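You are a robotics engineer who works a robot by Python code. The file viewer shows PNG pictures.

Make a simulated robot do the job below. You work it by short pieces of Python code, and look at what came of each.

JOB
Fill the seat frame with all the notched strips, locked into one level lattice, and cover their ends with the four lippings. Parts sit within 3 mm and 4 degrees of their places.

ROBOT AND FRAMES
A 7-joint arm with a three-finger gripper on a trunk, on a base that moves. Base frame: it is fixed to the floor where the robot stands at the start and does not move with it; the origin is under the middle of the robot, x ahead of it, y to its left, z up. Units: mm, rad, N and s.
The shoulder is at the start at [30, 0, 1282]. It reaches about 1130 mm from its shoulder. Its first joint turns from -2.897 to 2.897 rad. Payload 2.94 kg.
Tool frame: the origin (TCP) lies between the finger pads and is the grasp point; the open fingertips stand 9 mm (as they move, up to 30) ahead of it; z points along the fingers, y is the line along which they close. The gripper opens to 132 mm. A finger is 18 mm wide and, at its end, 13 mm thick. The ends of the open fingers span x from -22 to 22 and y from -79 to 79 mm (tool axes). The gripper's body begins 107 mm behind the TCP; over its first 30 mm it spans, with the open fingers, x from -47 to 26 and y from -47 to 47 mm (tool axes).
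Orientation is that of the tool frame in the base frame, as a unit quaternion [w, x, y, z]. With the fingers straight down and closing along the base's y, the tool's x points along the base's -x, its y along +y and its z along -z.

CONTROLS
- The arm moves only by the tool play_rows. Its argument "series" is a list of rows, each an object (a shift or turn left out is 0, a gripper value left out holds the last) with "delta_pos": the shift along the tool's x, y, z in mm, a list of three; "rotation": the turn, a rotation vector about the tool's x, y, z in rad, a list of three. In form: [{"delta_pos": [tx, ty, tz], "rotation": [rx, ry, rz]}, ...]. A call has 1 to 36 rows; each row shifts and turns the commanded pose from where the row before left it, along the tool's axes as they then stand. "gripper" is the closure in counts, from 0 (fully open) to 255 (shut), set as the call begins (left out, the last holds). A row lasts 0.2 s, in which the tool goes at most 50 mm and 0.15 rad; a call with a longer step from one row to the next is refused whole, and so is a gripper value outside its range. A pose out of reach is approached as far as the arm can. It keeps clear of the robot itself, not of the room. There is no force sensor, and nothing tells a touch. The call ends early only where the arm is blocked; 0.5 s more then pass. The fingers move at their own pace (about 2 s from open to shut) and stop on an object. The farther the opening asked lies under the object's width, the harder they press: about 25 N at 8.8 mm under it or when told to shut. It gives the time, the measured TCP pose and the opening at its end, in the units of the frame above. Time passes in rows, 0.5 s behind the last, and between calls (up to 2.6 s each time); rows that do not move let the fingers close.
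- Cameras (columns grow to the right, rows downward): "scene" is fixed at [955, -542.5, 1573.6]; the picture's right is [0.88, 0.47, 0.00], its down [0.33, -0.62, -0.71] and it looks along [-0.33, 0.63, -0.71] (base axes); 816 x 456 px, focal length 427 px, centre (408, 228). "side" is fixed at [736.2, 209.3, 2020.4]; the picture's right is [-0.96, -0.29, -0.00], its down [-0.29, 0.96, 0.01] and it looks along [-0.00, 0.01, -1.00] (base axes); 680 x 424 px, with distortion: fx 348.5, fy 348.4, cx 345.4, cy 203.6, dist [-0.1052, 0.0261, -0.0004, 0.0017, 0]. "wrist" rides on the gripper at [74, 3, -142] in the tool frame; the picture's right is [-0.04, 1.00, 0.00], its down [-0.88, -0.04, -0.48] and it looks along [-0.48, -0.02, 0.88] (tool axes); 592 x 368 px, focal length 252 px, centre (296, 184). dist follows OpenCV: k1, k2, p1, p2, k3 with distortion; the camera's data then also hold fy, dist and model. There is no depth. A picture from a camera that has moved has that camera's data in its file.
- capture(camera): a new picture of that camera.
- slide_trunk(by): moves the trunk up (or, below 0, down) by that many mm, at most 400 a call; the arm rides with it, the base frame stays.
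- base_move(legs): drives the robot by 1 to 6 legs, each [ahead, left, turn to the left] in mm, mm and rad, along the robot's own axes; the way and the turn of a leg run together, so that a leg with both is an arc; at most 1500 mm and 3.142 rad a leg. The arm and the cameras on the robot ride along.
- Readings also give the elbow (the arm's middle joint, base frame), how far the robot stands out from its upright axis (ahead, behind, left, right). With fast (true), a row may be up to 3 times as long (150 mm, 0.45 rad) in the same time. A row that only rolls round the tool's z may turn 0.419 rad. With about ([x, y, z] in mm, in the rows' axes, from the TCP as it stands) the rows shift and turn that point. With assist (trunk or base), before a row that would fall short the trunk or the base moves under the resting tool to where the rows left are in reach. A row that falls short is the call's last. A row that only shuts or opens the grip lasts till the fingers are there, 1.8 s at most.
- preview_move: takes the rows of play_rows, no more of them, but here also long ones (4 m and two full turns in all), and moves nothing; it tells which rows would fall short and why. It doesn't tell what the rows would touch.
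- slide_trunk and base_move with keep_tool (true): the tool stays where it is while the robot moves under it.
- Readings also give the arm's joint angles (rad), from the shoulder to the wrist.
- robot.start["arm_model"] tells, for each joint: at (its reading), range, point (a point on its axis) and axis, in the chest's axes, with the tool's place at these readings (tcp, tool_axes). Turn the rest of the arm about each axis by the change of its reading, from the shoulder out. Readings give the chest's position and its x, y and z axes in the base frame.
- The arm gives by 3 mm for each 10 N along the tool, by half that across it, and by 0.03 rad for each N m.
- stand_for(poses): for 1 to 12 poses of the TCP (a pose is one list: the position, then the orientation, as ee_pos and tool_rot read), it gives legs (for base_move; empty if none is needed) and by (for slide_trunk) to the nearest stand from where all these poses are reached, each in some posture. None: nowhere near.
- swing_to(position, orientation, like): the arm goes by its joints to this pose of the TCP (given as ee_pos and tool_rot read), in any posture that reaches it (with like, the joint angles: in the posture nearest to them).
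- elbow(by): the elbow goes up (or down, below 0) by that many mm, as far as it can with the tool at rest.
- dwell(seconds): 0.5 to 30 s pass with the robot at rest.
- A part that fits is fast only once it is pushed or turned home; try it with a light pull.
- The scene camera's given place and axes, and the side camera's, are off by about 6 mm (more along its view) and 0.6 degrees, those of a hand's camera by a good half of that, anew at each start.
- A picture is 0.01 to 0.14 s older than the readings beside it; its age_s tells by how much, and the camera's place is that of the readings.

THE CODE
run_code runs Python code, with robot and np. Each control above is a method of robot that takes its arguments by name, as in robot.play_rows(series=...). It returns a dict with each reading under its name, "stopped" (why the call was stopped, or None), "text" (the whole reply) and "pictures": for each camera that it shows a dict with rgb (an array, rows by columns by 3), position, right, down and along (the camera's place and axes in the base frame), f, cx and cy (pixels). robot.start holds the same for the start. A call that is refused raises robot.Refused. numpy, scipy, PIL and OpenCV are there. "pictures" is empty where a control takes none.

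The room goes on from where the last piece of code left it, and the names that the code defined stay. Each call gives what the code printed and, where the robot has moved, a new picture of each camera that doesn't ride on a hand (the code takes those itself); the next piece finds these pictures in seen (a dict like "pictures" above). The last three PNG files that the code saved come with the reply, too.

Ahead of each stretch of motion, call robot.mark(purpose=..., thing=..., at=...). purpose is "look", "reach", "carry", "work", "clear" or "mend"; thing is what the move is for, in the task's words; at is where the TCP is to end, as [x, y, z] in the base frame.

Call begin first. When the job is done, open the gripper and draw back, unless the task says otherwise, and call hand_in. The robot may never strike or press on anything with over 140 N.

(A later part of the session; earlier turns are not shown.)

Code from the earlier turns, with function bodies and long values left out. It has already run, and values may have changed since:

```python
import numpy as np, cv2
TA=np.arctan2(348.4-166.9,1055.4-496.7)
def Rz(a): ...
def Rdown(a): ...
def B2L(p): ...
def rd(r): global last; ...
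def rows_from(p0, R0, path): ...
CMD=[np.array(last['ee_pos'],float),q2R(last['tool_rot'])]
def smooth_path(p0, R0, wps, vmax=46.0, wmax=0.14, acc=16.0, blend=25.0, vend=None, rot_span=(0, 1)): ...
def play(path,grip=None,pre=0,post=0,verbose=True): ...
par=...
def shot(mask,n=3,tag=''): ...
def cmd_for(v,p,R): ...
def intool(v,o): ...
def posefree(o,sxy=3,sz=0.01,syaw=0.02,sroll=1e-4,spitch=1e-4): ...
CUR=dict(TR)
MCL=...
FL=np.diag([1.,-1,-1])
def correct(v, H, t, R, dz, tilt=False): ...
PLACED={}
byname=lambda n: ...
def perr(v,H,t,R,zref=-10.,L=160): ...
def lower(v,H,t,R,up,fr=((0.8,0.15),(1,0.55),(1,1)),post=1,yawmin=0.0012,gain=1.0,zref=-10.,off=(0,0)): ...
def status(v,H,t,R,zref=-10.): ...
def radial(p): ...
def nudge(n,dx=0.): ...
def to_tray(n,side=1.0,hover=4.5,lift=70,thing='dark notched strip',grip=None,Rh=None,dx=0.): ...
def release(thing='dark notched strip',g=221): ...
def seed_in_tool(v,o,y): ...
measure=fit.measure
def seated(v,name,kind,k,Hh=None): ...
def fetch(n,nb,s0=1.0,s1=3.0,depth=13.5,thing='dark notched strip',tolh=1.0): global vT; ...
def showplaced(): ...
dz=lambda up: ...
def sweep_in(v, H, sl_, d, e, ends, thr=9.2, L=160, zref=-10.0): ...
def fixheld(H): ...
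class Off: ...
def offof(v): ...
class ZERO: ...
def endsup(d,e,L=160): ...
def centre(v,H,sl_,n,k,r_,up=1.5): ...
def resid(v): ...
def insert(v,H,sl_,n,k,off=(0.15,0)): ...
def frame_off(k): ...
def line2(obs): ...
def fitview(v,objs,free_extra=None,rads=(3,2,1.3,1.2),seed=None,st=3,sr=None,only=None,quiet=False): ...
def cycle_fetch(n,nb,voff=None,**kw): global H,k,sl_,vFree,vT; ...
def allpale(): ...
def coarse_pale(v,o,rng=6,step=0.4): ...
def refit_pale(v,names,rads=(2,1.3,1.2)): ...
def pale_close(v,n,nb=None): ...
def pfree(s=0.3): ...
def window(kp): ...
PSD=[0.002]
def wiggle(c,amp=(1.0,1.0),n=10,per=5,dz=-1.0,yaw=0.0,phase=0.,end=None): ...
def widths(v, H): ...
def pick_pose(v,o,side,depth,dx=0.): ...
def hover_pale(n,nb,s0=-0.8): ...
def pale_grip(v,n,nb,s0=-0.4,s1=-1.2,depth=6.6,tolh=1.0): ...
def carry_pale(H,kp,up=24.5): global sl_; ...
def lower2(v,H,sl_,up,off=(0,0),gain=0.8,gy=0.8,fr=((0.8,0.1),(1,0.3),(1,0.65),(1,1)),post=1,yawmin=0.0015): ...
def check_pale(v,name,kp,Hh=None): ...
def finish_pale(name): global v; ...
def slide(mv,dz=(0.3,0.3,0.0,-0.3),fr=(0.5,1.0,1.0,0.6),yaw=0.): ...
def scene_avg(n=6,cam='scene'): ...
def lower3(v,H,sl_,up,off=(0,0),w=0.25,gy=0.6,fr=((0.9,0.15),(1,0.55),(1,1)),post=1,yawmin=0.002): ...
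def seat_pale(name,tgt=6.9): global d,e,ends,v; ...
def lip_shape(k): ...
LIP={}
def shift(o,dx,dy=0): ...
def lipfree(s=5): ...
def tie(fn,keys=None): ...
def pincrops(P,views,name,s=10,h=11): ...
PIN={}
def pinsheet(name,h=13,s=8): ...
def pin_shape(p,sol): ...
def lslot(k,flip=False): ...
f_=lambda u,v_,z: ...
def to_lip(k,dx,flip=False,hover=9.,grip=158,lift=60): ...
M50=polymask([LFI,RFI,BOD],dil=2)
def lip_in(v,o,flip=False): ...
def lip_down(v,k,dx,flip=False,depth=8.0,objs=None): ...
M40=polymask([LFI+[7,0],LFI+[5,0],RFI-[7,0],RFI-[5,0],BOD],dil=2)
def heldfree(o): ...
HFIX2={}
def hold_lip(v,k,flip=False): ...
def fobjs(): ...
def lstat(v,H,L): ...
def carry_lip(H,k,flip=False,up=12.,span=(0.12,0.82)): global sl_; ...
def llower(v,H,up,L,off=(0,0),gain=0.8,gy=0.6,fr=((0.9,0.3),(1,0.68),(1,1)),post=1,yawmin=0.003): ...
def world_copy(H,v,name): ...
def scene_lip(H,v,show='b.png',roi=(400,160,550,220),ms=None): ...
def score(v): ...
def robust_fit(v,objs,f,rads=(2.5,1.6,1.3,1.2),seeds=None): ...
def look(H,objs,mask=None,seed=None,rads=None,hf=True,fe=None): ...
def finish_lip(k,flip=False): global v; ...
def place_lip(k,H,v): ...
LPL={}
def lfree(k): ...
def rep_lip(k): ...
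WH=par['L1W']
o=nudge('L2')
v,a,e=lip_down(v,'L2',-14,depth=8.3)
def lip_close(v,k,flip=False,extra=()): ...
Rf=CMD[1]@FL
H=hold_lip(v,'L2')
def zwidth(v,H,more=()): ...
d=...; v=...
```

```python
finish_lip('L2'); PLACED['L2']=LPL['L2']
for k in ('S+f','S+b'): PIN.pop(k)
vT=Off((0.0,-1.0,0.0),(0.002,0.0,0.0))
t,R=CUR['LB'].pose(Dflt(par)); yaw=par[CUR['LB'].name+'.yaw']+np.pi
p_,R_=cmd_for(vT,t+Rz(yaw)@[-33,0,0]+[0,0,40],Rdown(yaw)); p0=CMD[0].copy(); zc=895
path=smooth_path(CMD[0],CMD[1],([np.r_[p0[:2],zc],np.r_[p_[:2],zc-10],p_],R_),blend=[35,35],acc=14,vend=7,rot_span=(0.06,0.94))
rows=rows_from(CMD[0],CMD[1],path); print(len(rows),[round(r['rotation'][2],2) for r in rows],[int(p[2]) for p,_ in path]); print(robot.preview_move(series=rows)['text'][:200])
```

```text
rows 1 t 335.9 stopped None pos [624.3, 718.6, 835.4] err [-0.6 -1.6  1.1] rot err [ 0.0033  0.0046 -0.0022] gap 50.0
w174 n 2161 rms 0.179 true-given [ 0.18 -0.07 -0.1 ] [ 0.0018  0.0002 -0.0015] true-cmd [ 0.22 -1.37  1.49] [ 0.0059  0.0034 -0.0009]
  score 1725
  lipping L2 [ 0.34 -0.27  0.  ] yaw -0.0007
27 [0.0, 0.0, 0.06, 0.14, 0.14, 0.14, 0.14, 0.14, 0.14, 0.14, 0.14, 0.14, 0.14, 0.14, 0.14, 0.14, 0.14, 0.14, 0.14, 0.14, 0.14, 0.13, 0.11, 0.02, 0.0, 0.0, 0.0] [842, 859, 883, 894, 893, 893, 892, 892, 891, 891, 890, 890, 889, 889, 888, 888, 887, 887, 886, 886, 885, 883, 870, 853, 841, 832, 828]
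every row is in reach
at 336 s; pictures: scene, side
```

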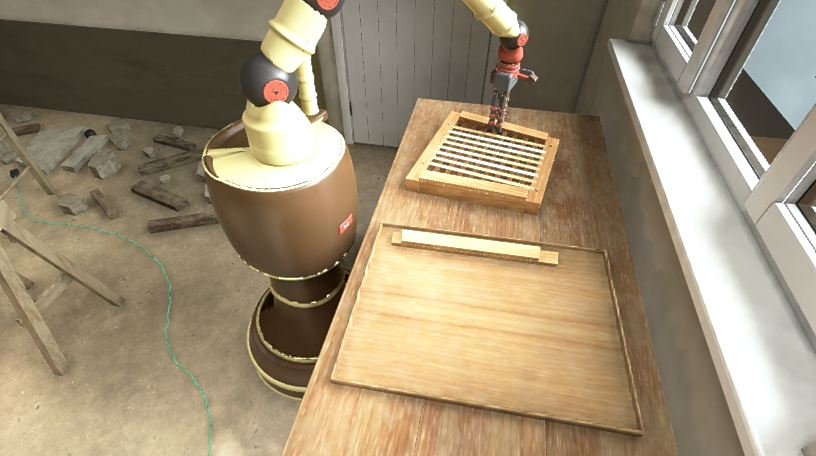

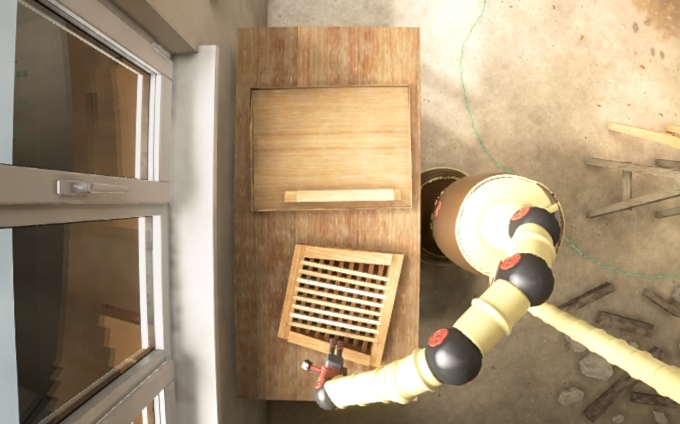

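```python
robot.mark(purpose='reach',thing='lipping',at=[float(a) for a in p_-[0,0,16]])
play(path,post=2)
v=shot(M50); objs=list(CUR.values())+fobjs()
robust_fit(v,objs,{}); print(lip_in(v,CUR['LB'],True),last['joint angles'])
overlay(par,v,objs,'a.png',s=2.4,gamma=1.5)
```

```text
rows 29 t 342.4 stopped None pos [775.9, 195.0, 826.8] err [ 0.  -0.1 -1.6] rot err [ 0.0043 -0.0017  0.0007] gap 50.0
w175 n 1496 rms 0.310 true-given [1.77 0.52 1.32] [-0.0043  0.0009  0.0029] true-cmd [ 1.39  0.21 -0.12] [-0.0045 -0.0006  0.0038]
  score 959
(array([ 34.63952327,   0.31705265, -39.93876361]), array([-0.00384286,  0.00155547, -0.00637636])) [-0.117, 0.332, 0.654, 1.581, 0.002, 0.569, -0.197]
at 342 s; pictures: scene, side, a.png
```

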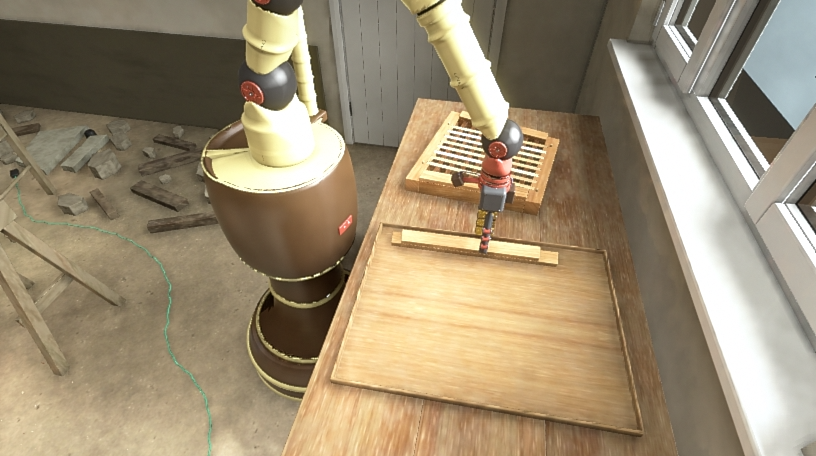

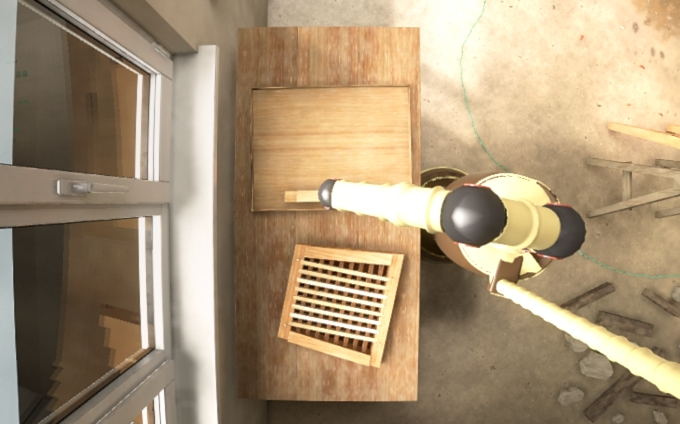

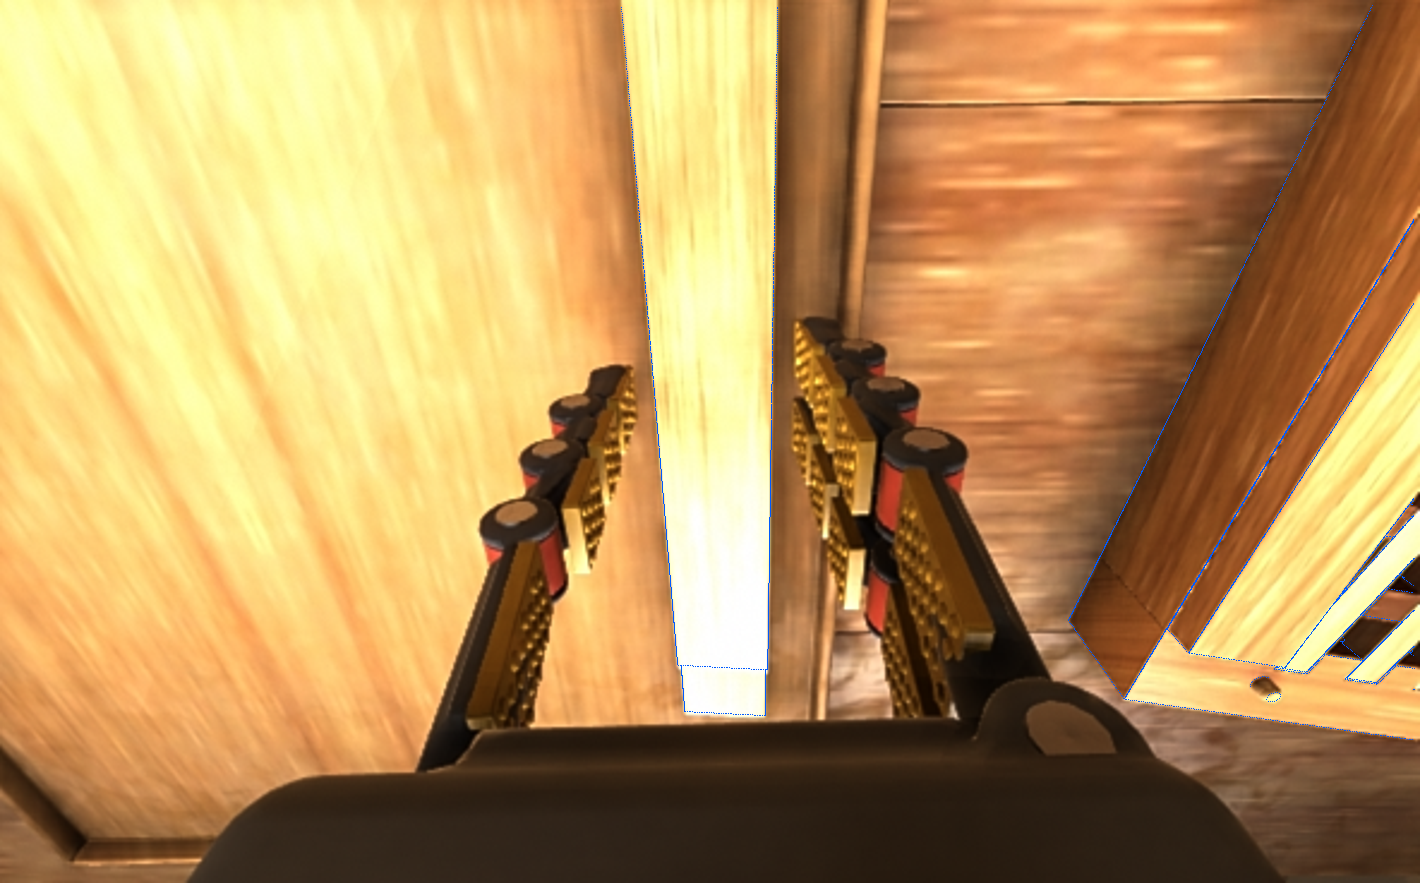

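```python
oB,oF=nudge('LB'),nudge('LF'); objs=list(CUR.values())+fobjs()
f={**posefree(oB,1.5,0.01,0.004),**posefree(oF,1.5,0.01,0.004)}
robust_fit(v,objs,f); print(lip_in(v,CUR['LB'],True),lip_in(v,CUR['LF'],True))
for k in ('LB','LF'): print(k,B2L(CUR[k].pose(Dflt(par))[0]).round(2),par[CUR[k].name+'.yaw']-TA)
overlay(par,v,objs,'a.png',s=14,gamma=5,roi=(265,255,345,305),G=v.G)
overlay(par,v,objs,'b.png',s=7,gamma=1.5,roi=(420,200,592,320))
```

```text
w175 n 1506 rms 0.265 true-given [ 0.1  -0.3   1.95] [-0.0049 -0.0026 -0.001 ] true-cmd [-0.28 -0.61  0.51] [-0.0051 -0.0041 -0.    ]
  score 1012
(array([ 32.92472578,   0.33587023, -40.46657831]), array([-0.00415172, -0.00161626, -0.0080022 ])) (array([ 21.56154447,   0.5011625 , -52.48567787]), array([-0.00286497, -0.00158605, -0.00801964]))
LB [764.91 -55.56 788.4 ] 0.004390255814070432
LF [776.29 -55.72 776.4 ] 0.005677208765621833
at 342 s; pictures: a.png, b.png
```

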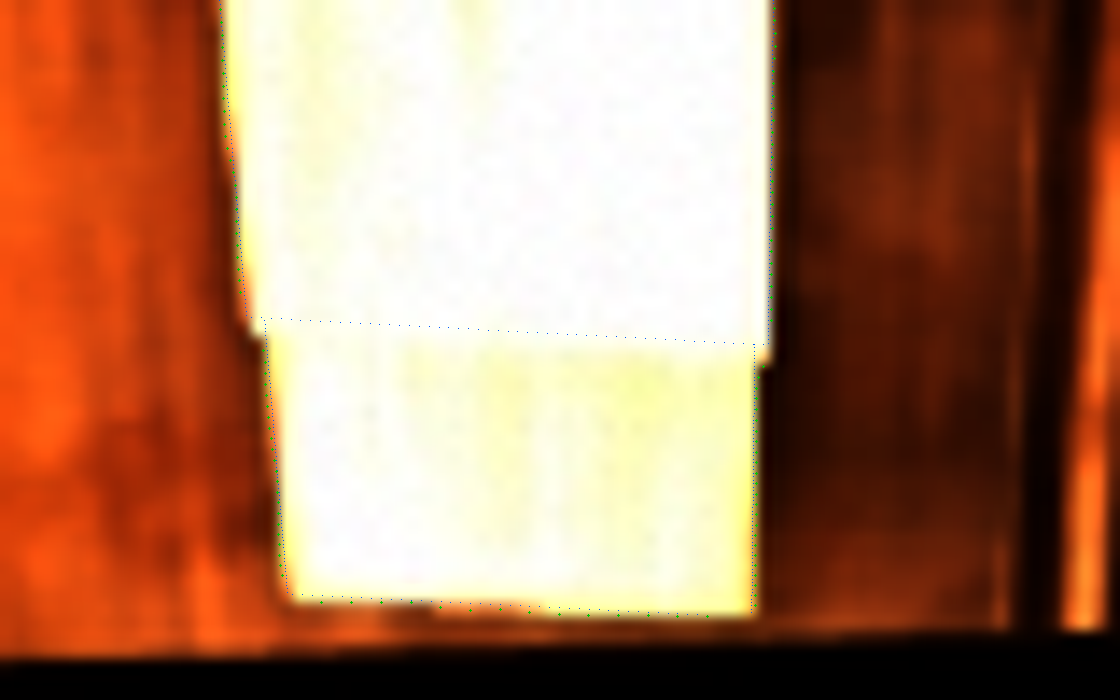

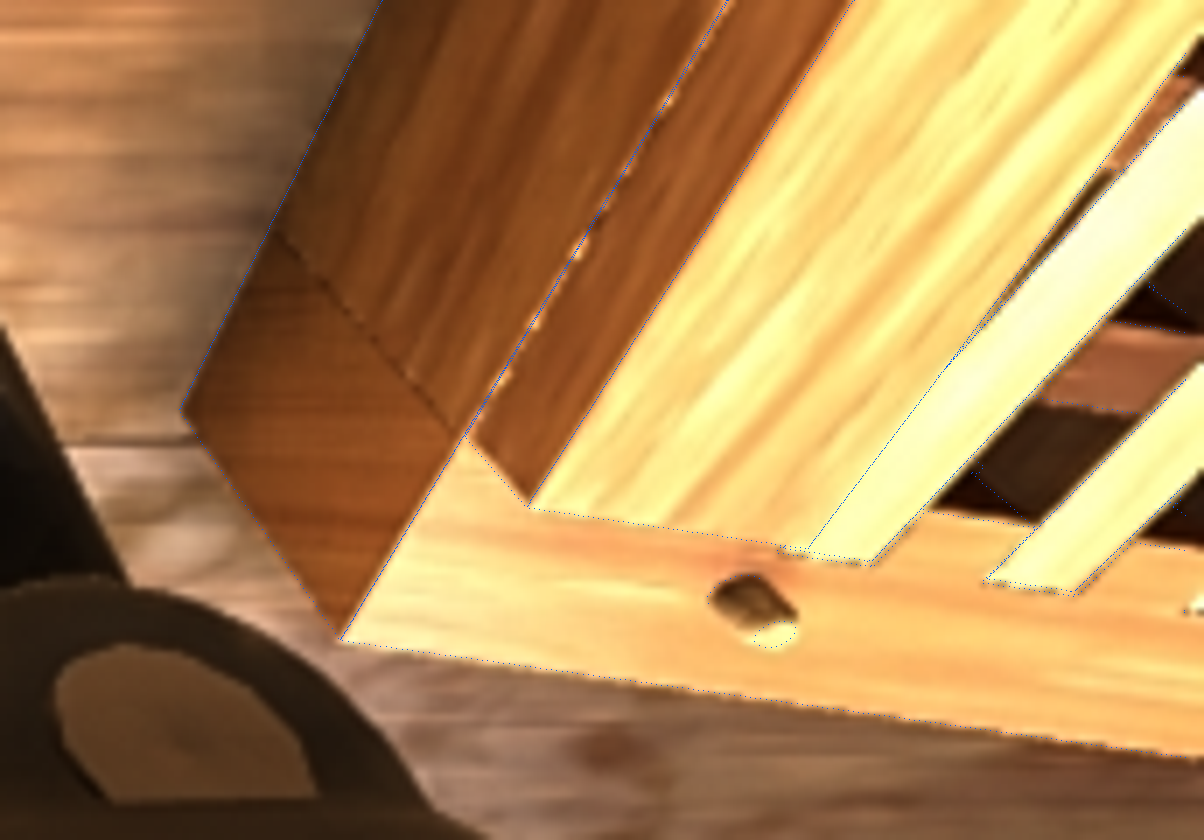

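```python
shift(CUR['LB'],1.2); vhB=v
def look(H,objs,mask=None,seed=None,rads=None,hf=True,fe=None):
    v=shot(MCL if mask is None else mask)
    f={**(heldfree(H) if (H is not None and hf) else {}),**(fe or {})}
    robust_fit(v,objs+([H] if H is not None else []),f)
    if H is not None: a,e=intool(v,H); print('  in hand',a.round(2),e.round(4),'q',last['joint angles'])
    return v
v,a,e=lip_down(v,'LB',-33,flip=True,depth=8.3,objs=list(CUR.values())+fobjs())
if -26<a[2]<-22.5 and abs(a[1])<2.5:
    v=lip_close(v,'LB',True,extra=fobjs())
overlay(par,v,list(CUR.values())+fobjs(),'a.png',s=2,gamma=1.5)
overlay(par,v,list(CUR.values())+fobjs(),'b.png',s=14,gamma=5,roi=(265,255,345,305),G=v.G)
```

```text
rows 4 t 343.5 stopped None pos [777.1, 194.0, 810.6] err [-0.1 -1.1 -1.5] rot err [ 0.0043 -0.0017  0.0036] gap 50.0
w176 n 1429 rms 0.269 true-given [1.47 0.4  1.54] [-0.0057 -0.0022 -0.0003] true-cmd [ 0.17 -1.78  0.06] [-0.0053 -0.0028  0.0028]
  score 967
  astride [ 32.93  -1.27 -23.73] [-0.0041 -0.0003 -0.0078]
rows 1 t 344.7 stopped None pos [777.4, 194.4, 810.5] err [ 0.2 -0.7 -1.6] rot err [ 0.002  -0.      0.0036] gap 39.6
w177 n 1353 rms 0.315 true-given [0.48 0.18 1.66] [-0.0067 -0.0047 -0.0016] true-cmd [ 0.24 -0.99  0.04] [-0.0094 -0.0041  0.0007]
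  gripped [ 3.324e+01 -2.000e-02 -2.372e+01] [-0.0043 -0.0004 -0.0121]
at 345 s; pictures: scene, side, a.png, b.png
```

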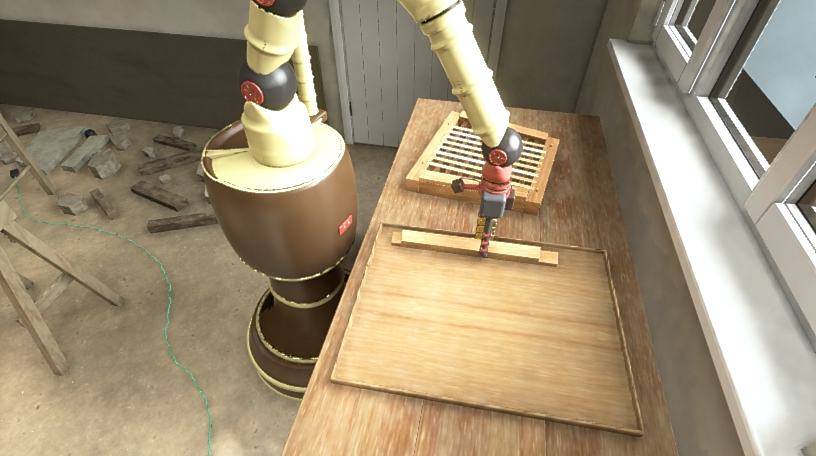

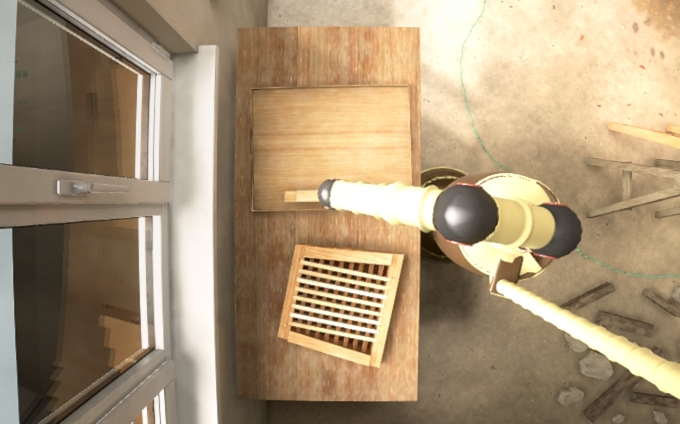

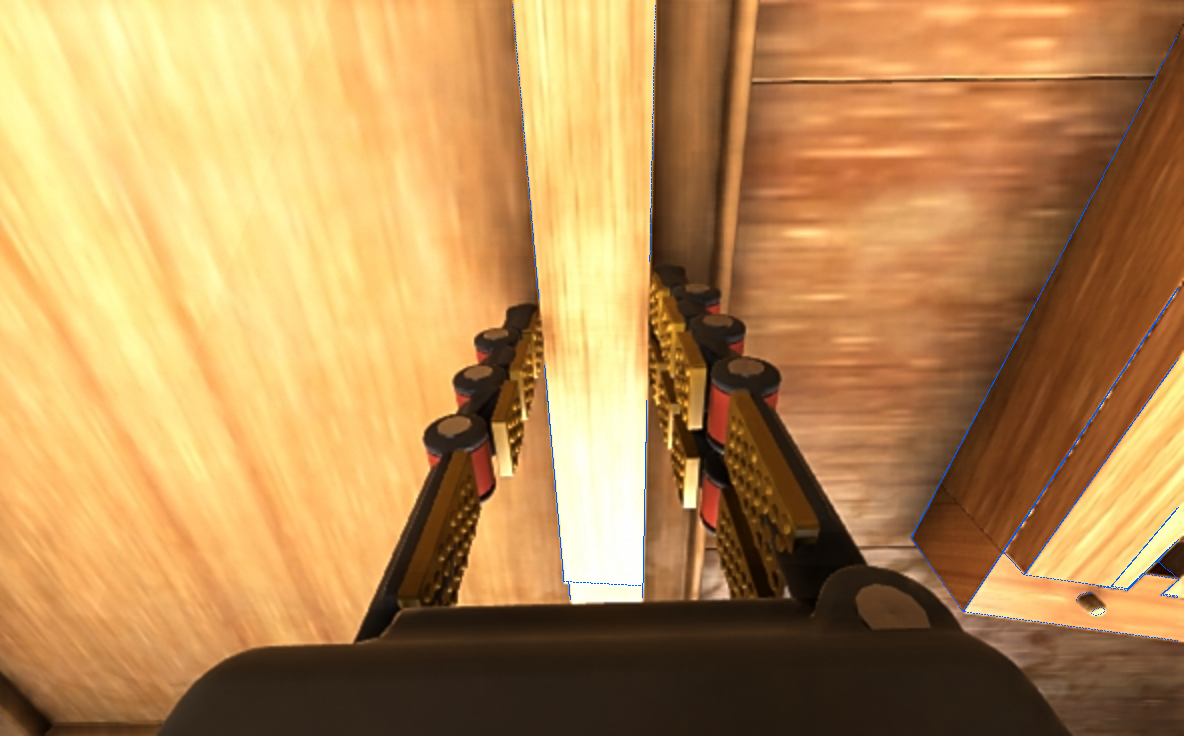

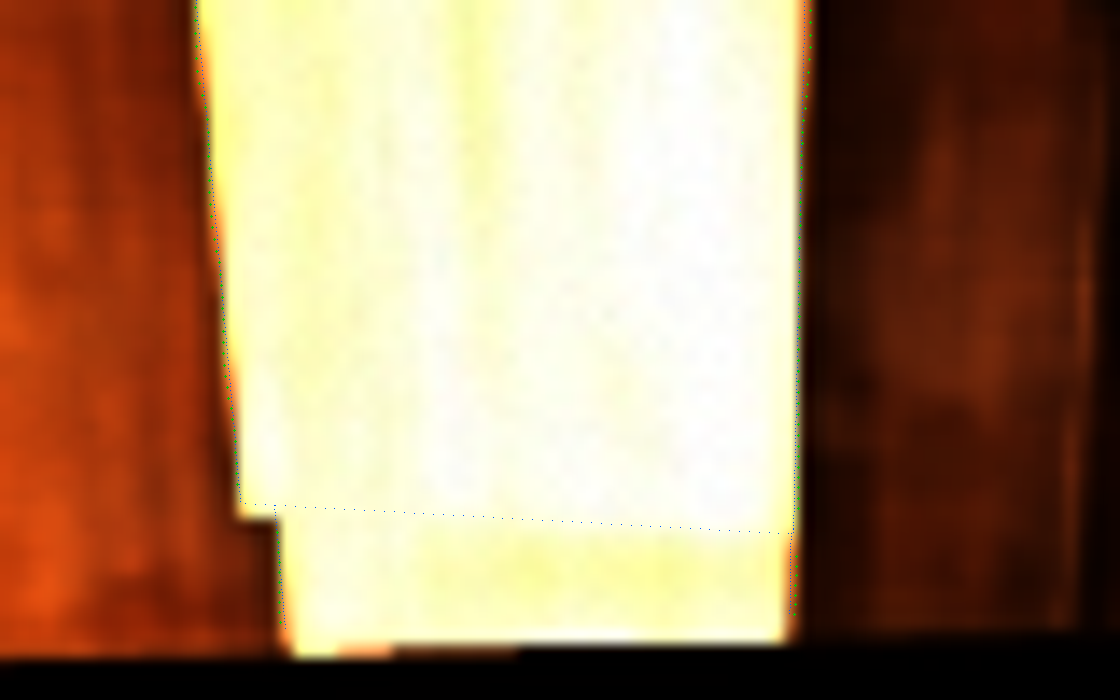

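```python
H=hold_lip(v,'LB',True); CUR.pop('LB'); par['HLB.roll']=-0.004; par['HLB.x']-=0.4; fixheld(H); HFIX2['HLB']=(0.1,-0.003,-0.004); PSD[0]=0.004
vF=Off((-0.8,-0.3,1.0),(0.002,0.002,0.0))
v=carry_lip(H,'LB',True,up=16.5); d,e,ends=lstat(v,H,120)
overlay(par,v,fobjs()+[H],'a.png',s=2,gamma=1.5)
zwidth(v,H)
S1=scene_lip(H,v,roi=(480,120,600,230))
```

```text
rows 21 t 349.0 stopped None pos [822.0, 598.7, 851.4] err [-0.5 -1.  -2.7] rot err [ 0.0001  0.0016 -0.001 ] gap 39.6
w178 n 2131 rms 0.253 true-given [-1.37 -1.29 -0.98] [ 0.0038  0.0005 -0.0015] true-cmd [-0.75 -1.95 -1.34] [ 0.0038 -0.0036 -0.0011]
  score 1506
  in hand [ 32.84   0.15 -23.72] [-0.0043  0.0011 -0.004 ] q [-0.668, 0.799, 0.375, 1.0, -0.005, 0.958, -0.993]
  >> along 1.59 across 0.22 up 14.13 at pins [0.09 0.36] up at pins [13.8  14.45] yaw -0.0011 roll 0.0058
  by width: dx -0.27 dz 0.14 pitch -0.0009 sd 0.20
  scene: n 2442 shift [-0.57  0.22  0.46] pos [ 1.05  0.38 14.59] sd 0.28 2.19 1.63 pitch*100 0.28
at 349 s; pictures: scene, side, a.png, b.png
```

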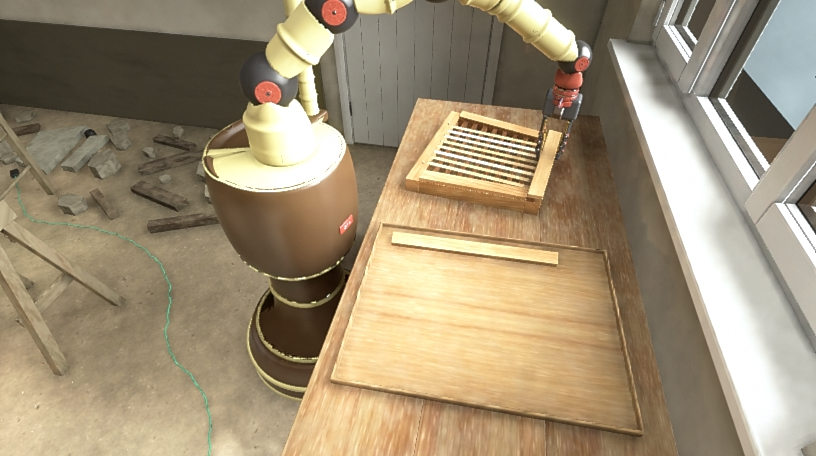

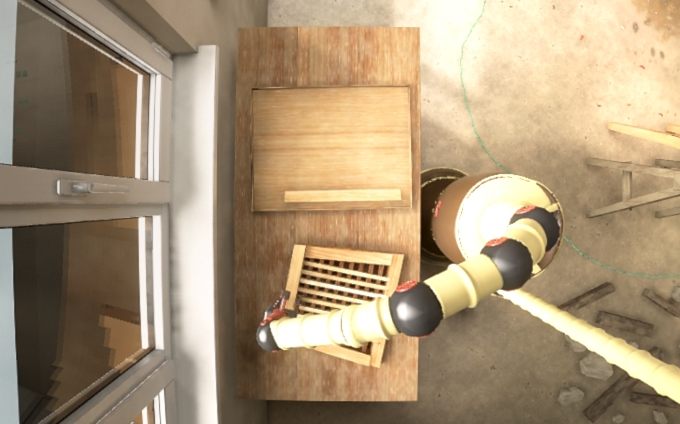

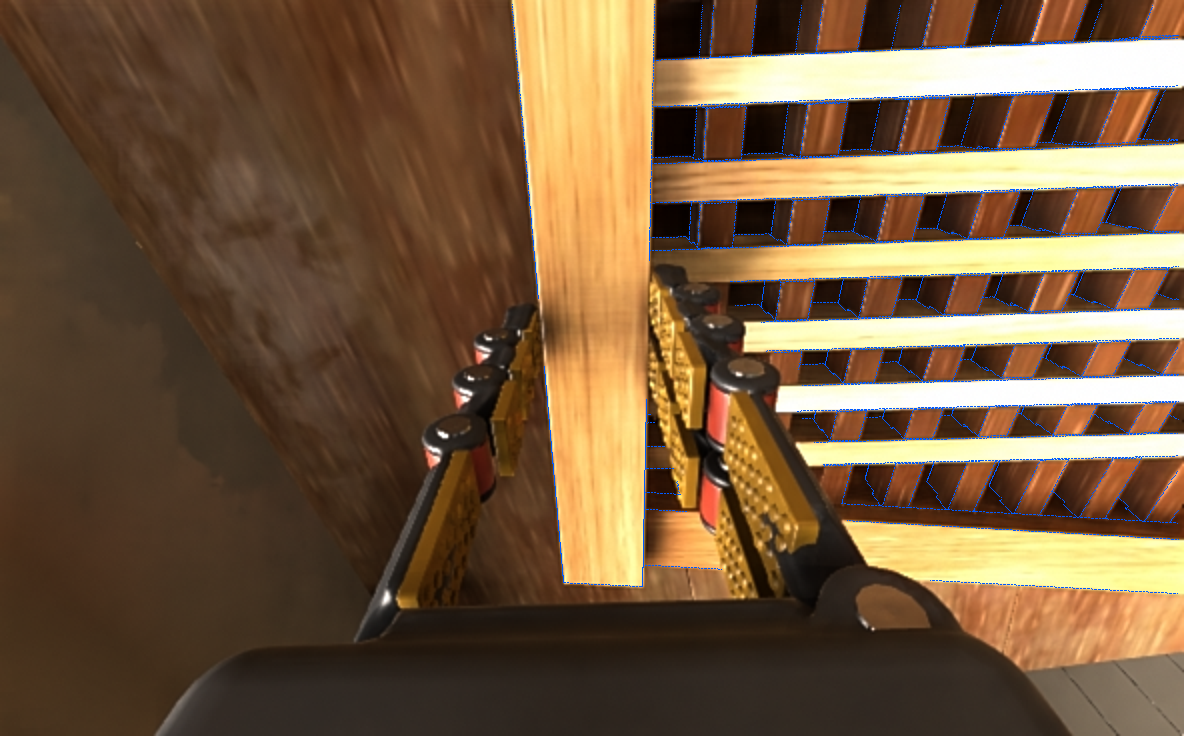

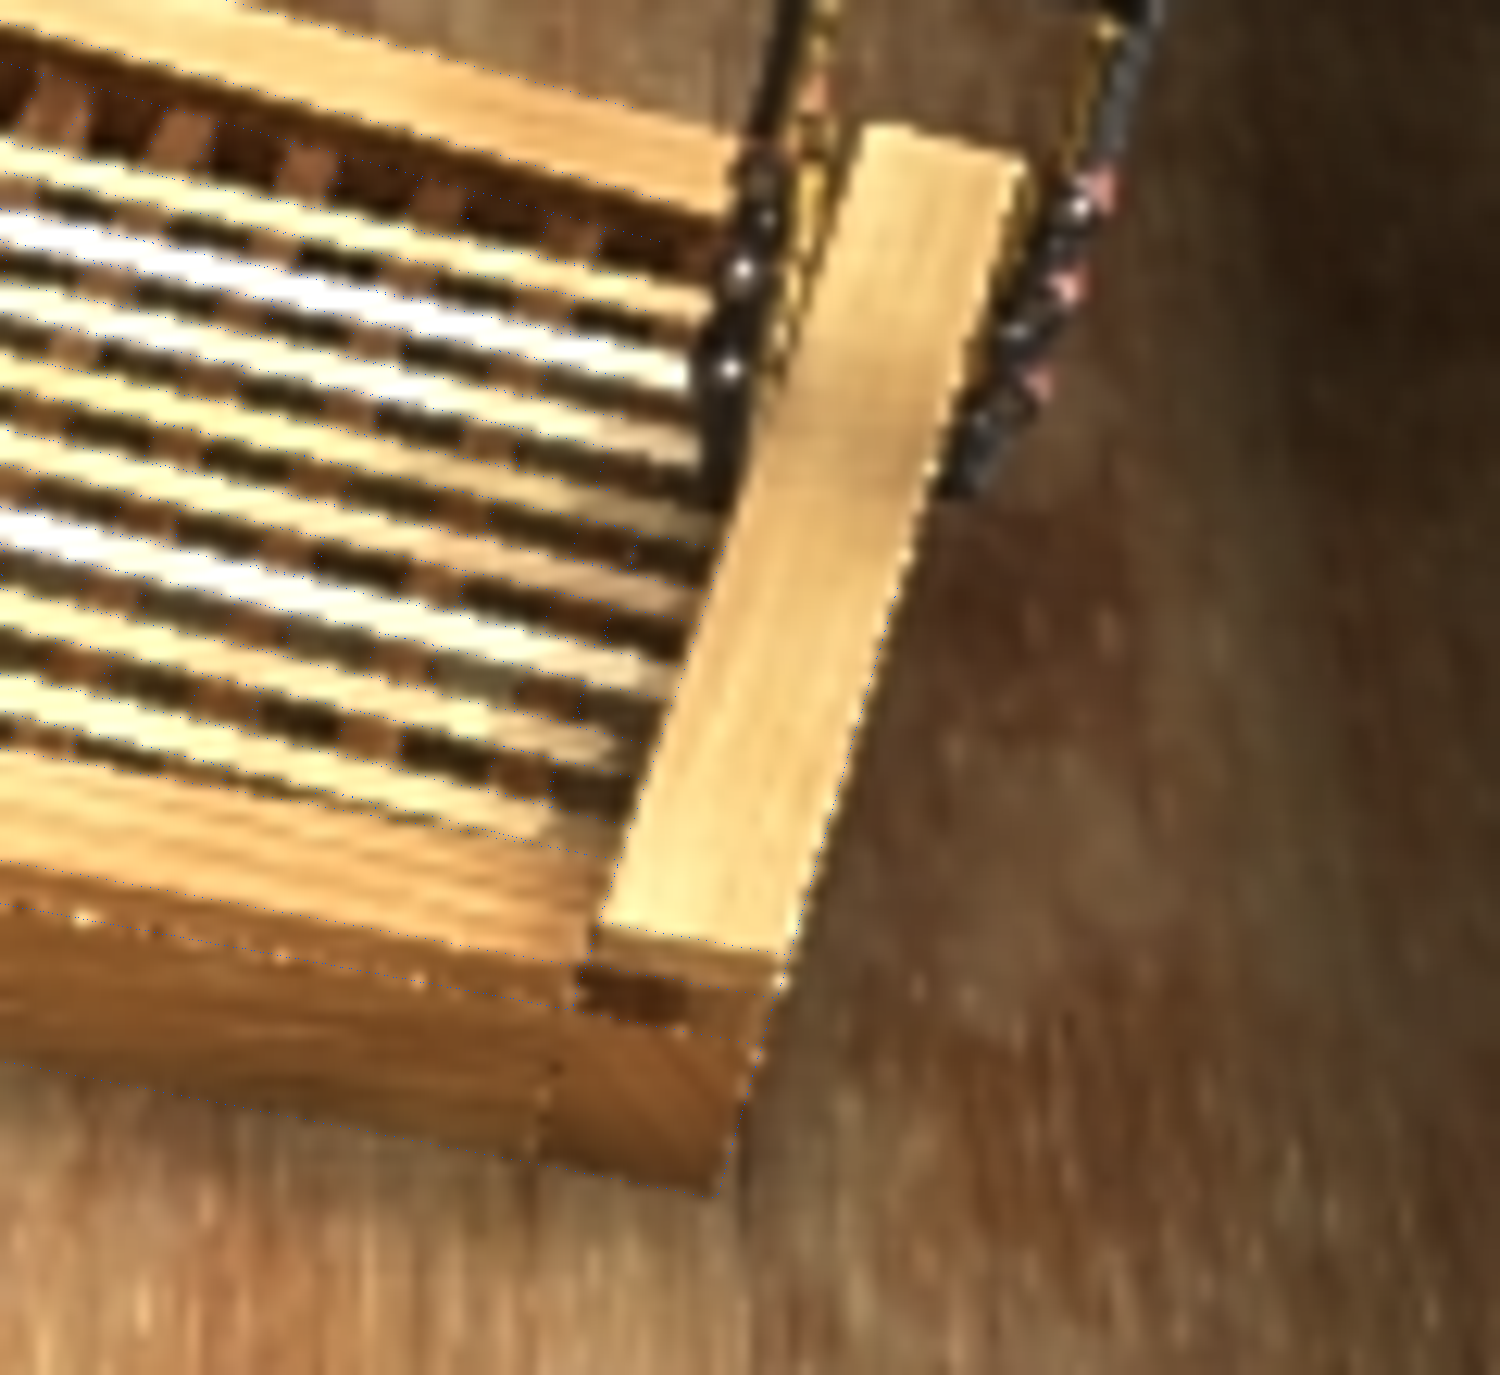

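```python
par['HLB.x']-=0.25; fixheld(H)
v,d,e,ends=llower(v,H,7.6,120,off=(0,0.9),gain=0.7,fr=((1,0.05),(1,0.5),(1,1)))
```

```text
rows 4 t 350.7 stopped None pos [822.3, 598.9, 846.9] err [-0.6 -1.8 -0.7] rot err [ 0.0002 -0.0012  0.0003] gap 39.6
w179 n 2091 rms 0.248 true-given [-1.11  0.01  1.38] [ 0.0039 -0.0003 -0.0019] true-cmd [-0.73 -2.37 -0.02] [ 0.0042 -0.0042 -0.0012]
  score 1486
  in hand [ 32.59   0.15 -23.72] [-0.0043  0.0003 -0.004 ] q [-0.668, 0.806, 0.375, 0.995, -0.005, 0.951, -0.993]
  >> along 0.82 across 0.70 up 8.91 at pins [0.56 0.83] up at pins [8.64 9.18] yaw -0.0011 roll 0.0064
at 351 s; pictures: scene, side
```

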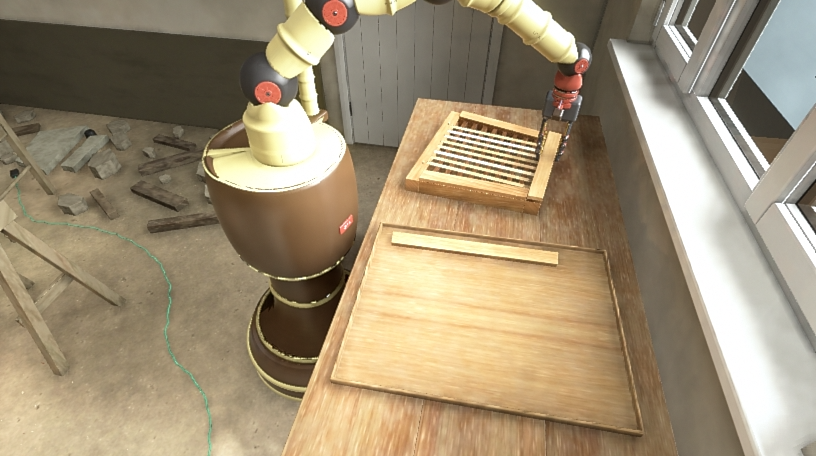

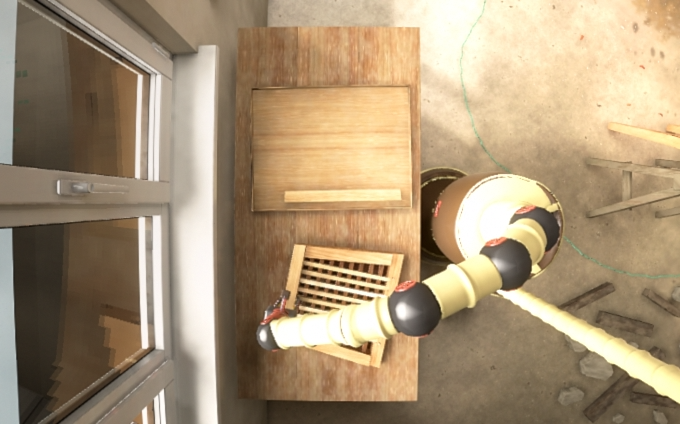

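```python
v,d,e,ends=llower(v,H,3.6,120,off=(0,0.15),gain=0.75,fr=((1,0.15),(1,0.55),(1,1)))
if d[2]<5.6:
    v,d,e,ends=llower(v,H,-1.6,120,off=(0,0.15),gain=0.5,fr=((1,0.55),(1,1)))
    S1=scene_lip(H,v,roi=(480,120,600,230))
```

```text
rows 4 t 351.6 stopped None pos [822.5, 600.1, 841.3] err [ 0.1 -1.1 -1. ] rot err [0.     0.0016 0.0018] gap 39.6
w180 n 2080 rms 0.252 true-given [-0.28  0.32  1.53] [ 0.004  -0.0015 -0.0028] true-cmd [-0.97 -1.58 -0.42] [ 0.0034 -0.0033 -0.0015]
  score 1460
  in hand [ 32.59   0.15 -23.72] [-0.0043 -0.0001 -0.004 ] q [-0.67, 0.815, 0.377, 0.991, -0.005, 0.946, -0.991]
  >> along -0.58 across 0.08 up 3.23 at pins [-0.1   0.27] up at pins [3.09 3.36] yaw -0.0015 roll 0.0054
rows 3 t 352.3 stopped None pos [822.5, 600.1, 837.8] err [ 0.1 -0.9  0.3] rot err [0.     0.0016 0.0018] gap 39.6
w181 n 2068 rms 0.257 true-given [-0.17  0.52 -0.28] [ 0.0063 -0.0016 -0.0026] true-cmd [-1.42 -1.41  0.98] [ 0.0056 -0.0041 -0.0014]
  score 1453
  in hand [ 32.59   0.17 -23.72] [-0.0042 -0.0002 -0.004 ] q [-0.67, 0.819, 0.379, 0.991, -0.005, 0.941, -0.991]
  >> along -0.58 across -0.25 up -0.27 at pins [-0.41 -0.08] up at pins [-0.65  0.11] yaw -0.0014 roll 0.0064
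  scene: n 2491 shift [-0.27  0.24 -0.01] pos [-0.81 -0.09 -0.28] sd 0.29 2.20 1.64 pitch*100 0.36
at 352 s; pictures: scene, side, b.png
```

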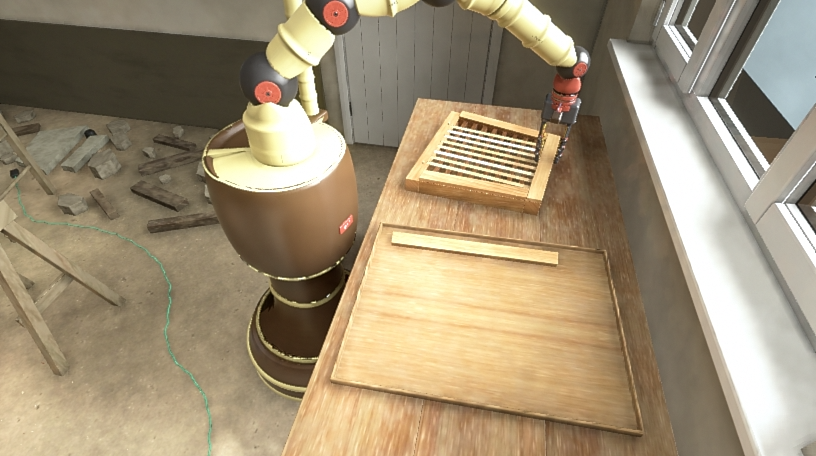

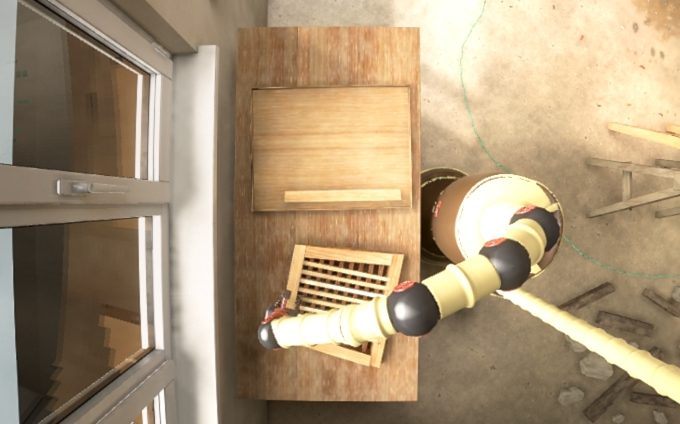

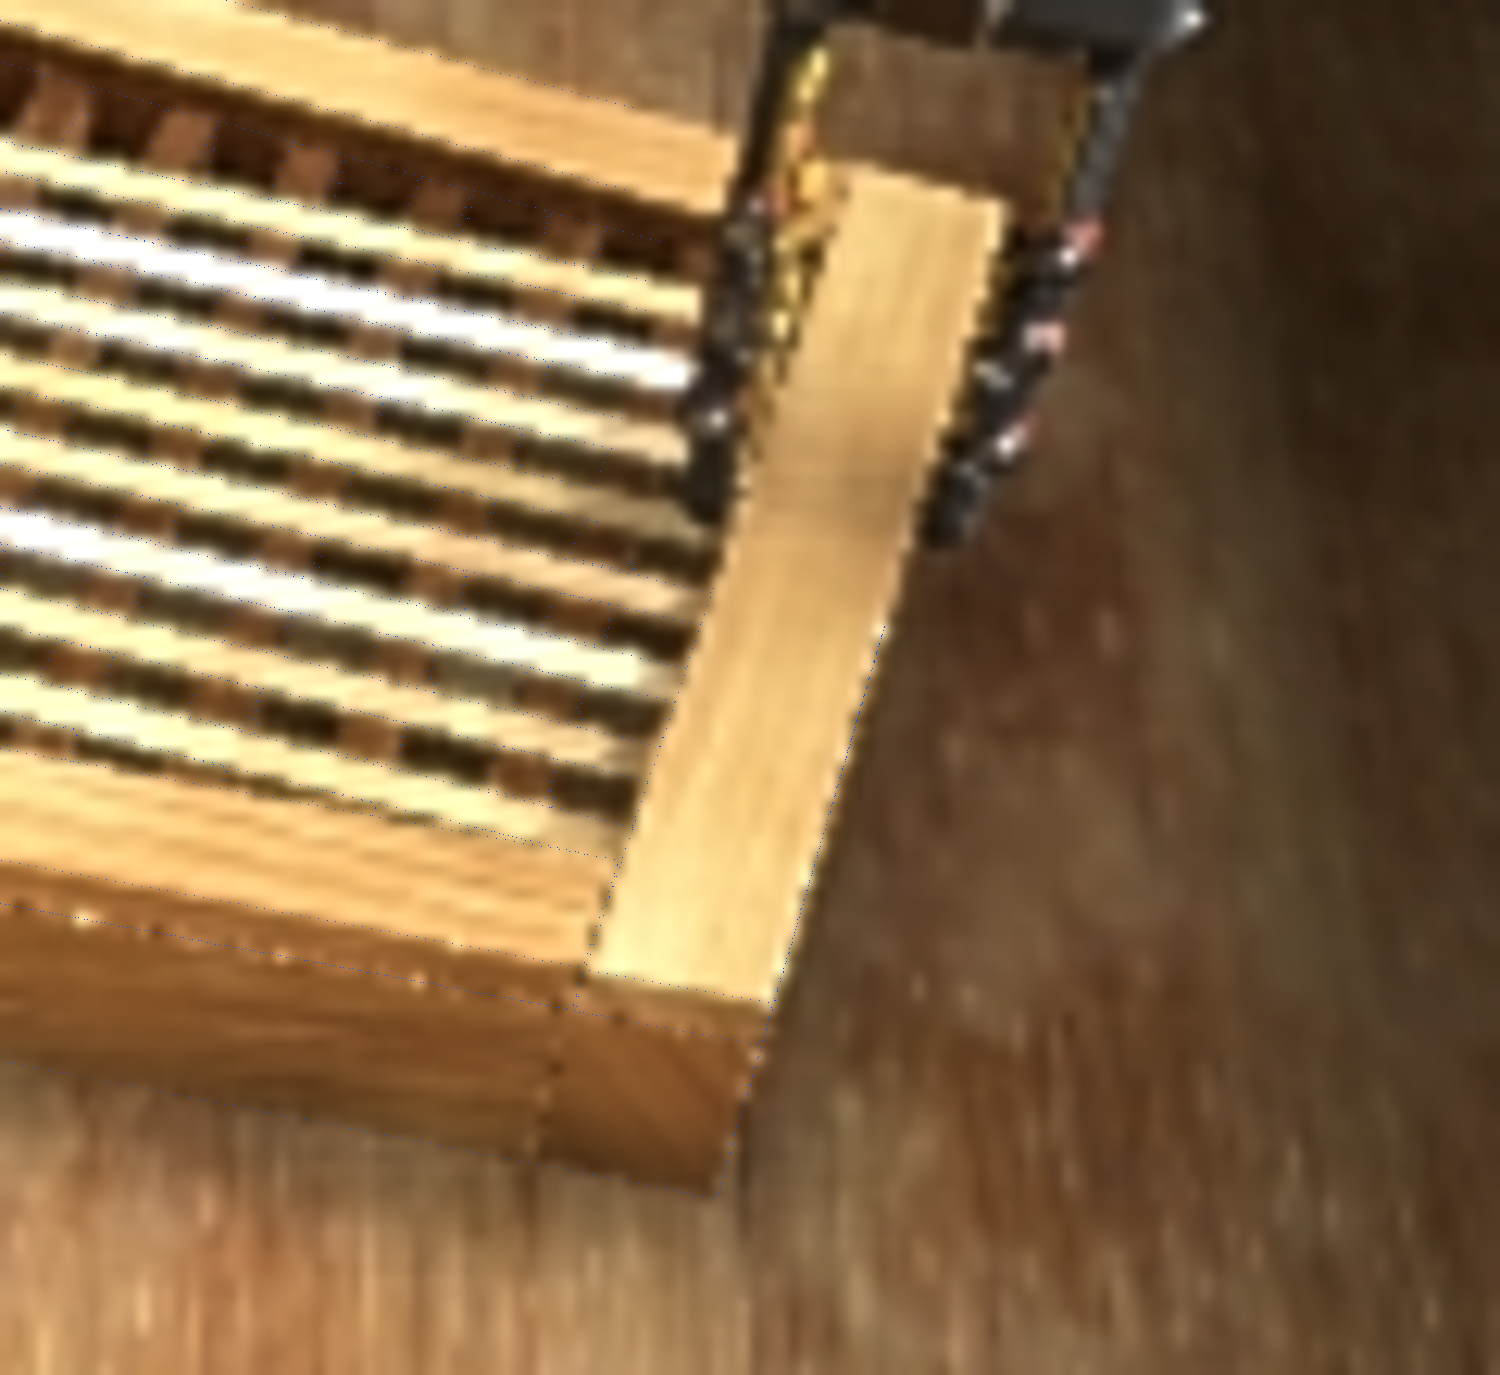

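```python
finish_lip('LB',True); PLACED['LB']=LPL['LB']
for k in ('B+','B-'): PIN.pop(k)
vT=Off((0.0,-1.1,0.1),(-0.002,-0.002,0.001))
to_lip('LF',-10,flip=True,hover=37,lift=55)
oF=nudge('LF'); objs=[oF]+fobjs()
v=look(None,objs,M50,fe=posefree(oF,1.5,0.01,0.004)); print(lip_in(v,oF,True),B2L(oF.pose(Dflt(par))[0]).round(2),par[oF.name+'.yaw']-TA); vhF=v
overlay(par,v,objs,'a.png',s=2.4,gamma=1.5)
overlay(par,v,objs,'b.png',s=14,gamma=4,roi=(265,255,345,305),G=v.G)
```

```text
rows 1 t 353.3 stopped None pos [821.5, 598.8, 836.0] err [-0.9 -2.2 -1.5] rot err [-0.0028  0.0015  0.0018] gap 50.1
w182 n 2159 rms 0.253 true-given [-0.32  0.13  0.88] [ 0.0052 -0.0011 -0.0033] true-cmd [-1.07 -1.72 -0.32] [ 0.0023 -0.0026 -0.0012]
  score 1511
  lipping LB [-0.03  0.35 -0.  ] yaw -0.0007
rows 20 t 357.4 stopped None pos [764.5, 189.6, 842.9] err [-0.5 -1.5 -1.4] rot err [0.0033 0.0029 0.0007] gap 50.1
w183 n 1575 rms 0.297 true-given [-2.49  0.25  0.49] [-0.0051 -0.0063 -0.0057] true-cmd [-2.53 -2.39  0.27] [-0.004  -0.0028 -0.0042]
  score 994
(array([  8.37893995,  -1.02905313, -68.1674242 ]), array([-0.00074008, -0.00012379, -0.00215388])) [775.12 -55.23 776.4 ] -0.0002344705361813637
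at 357 s; pictures: scene, side, a.png, b.png
```

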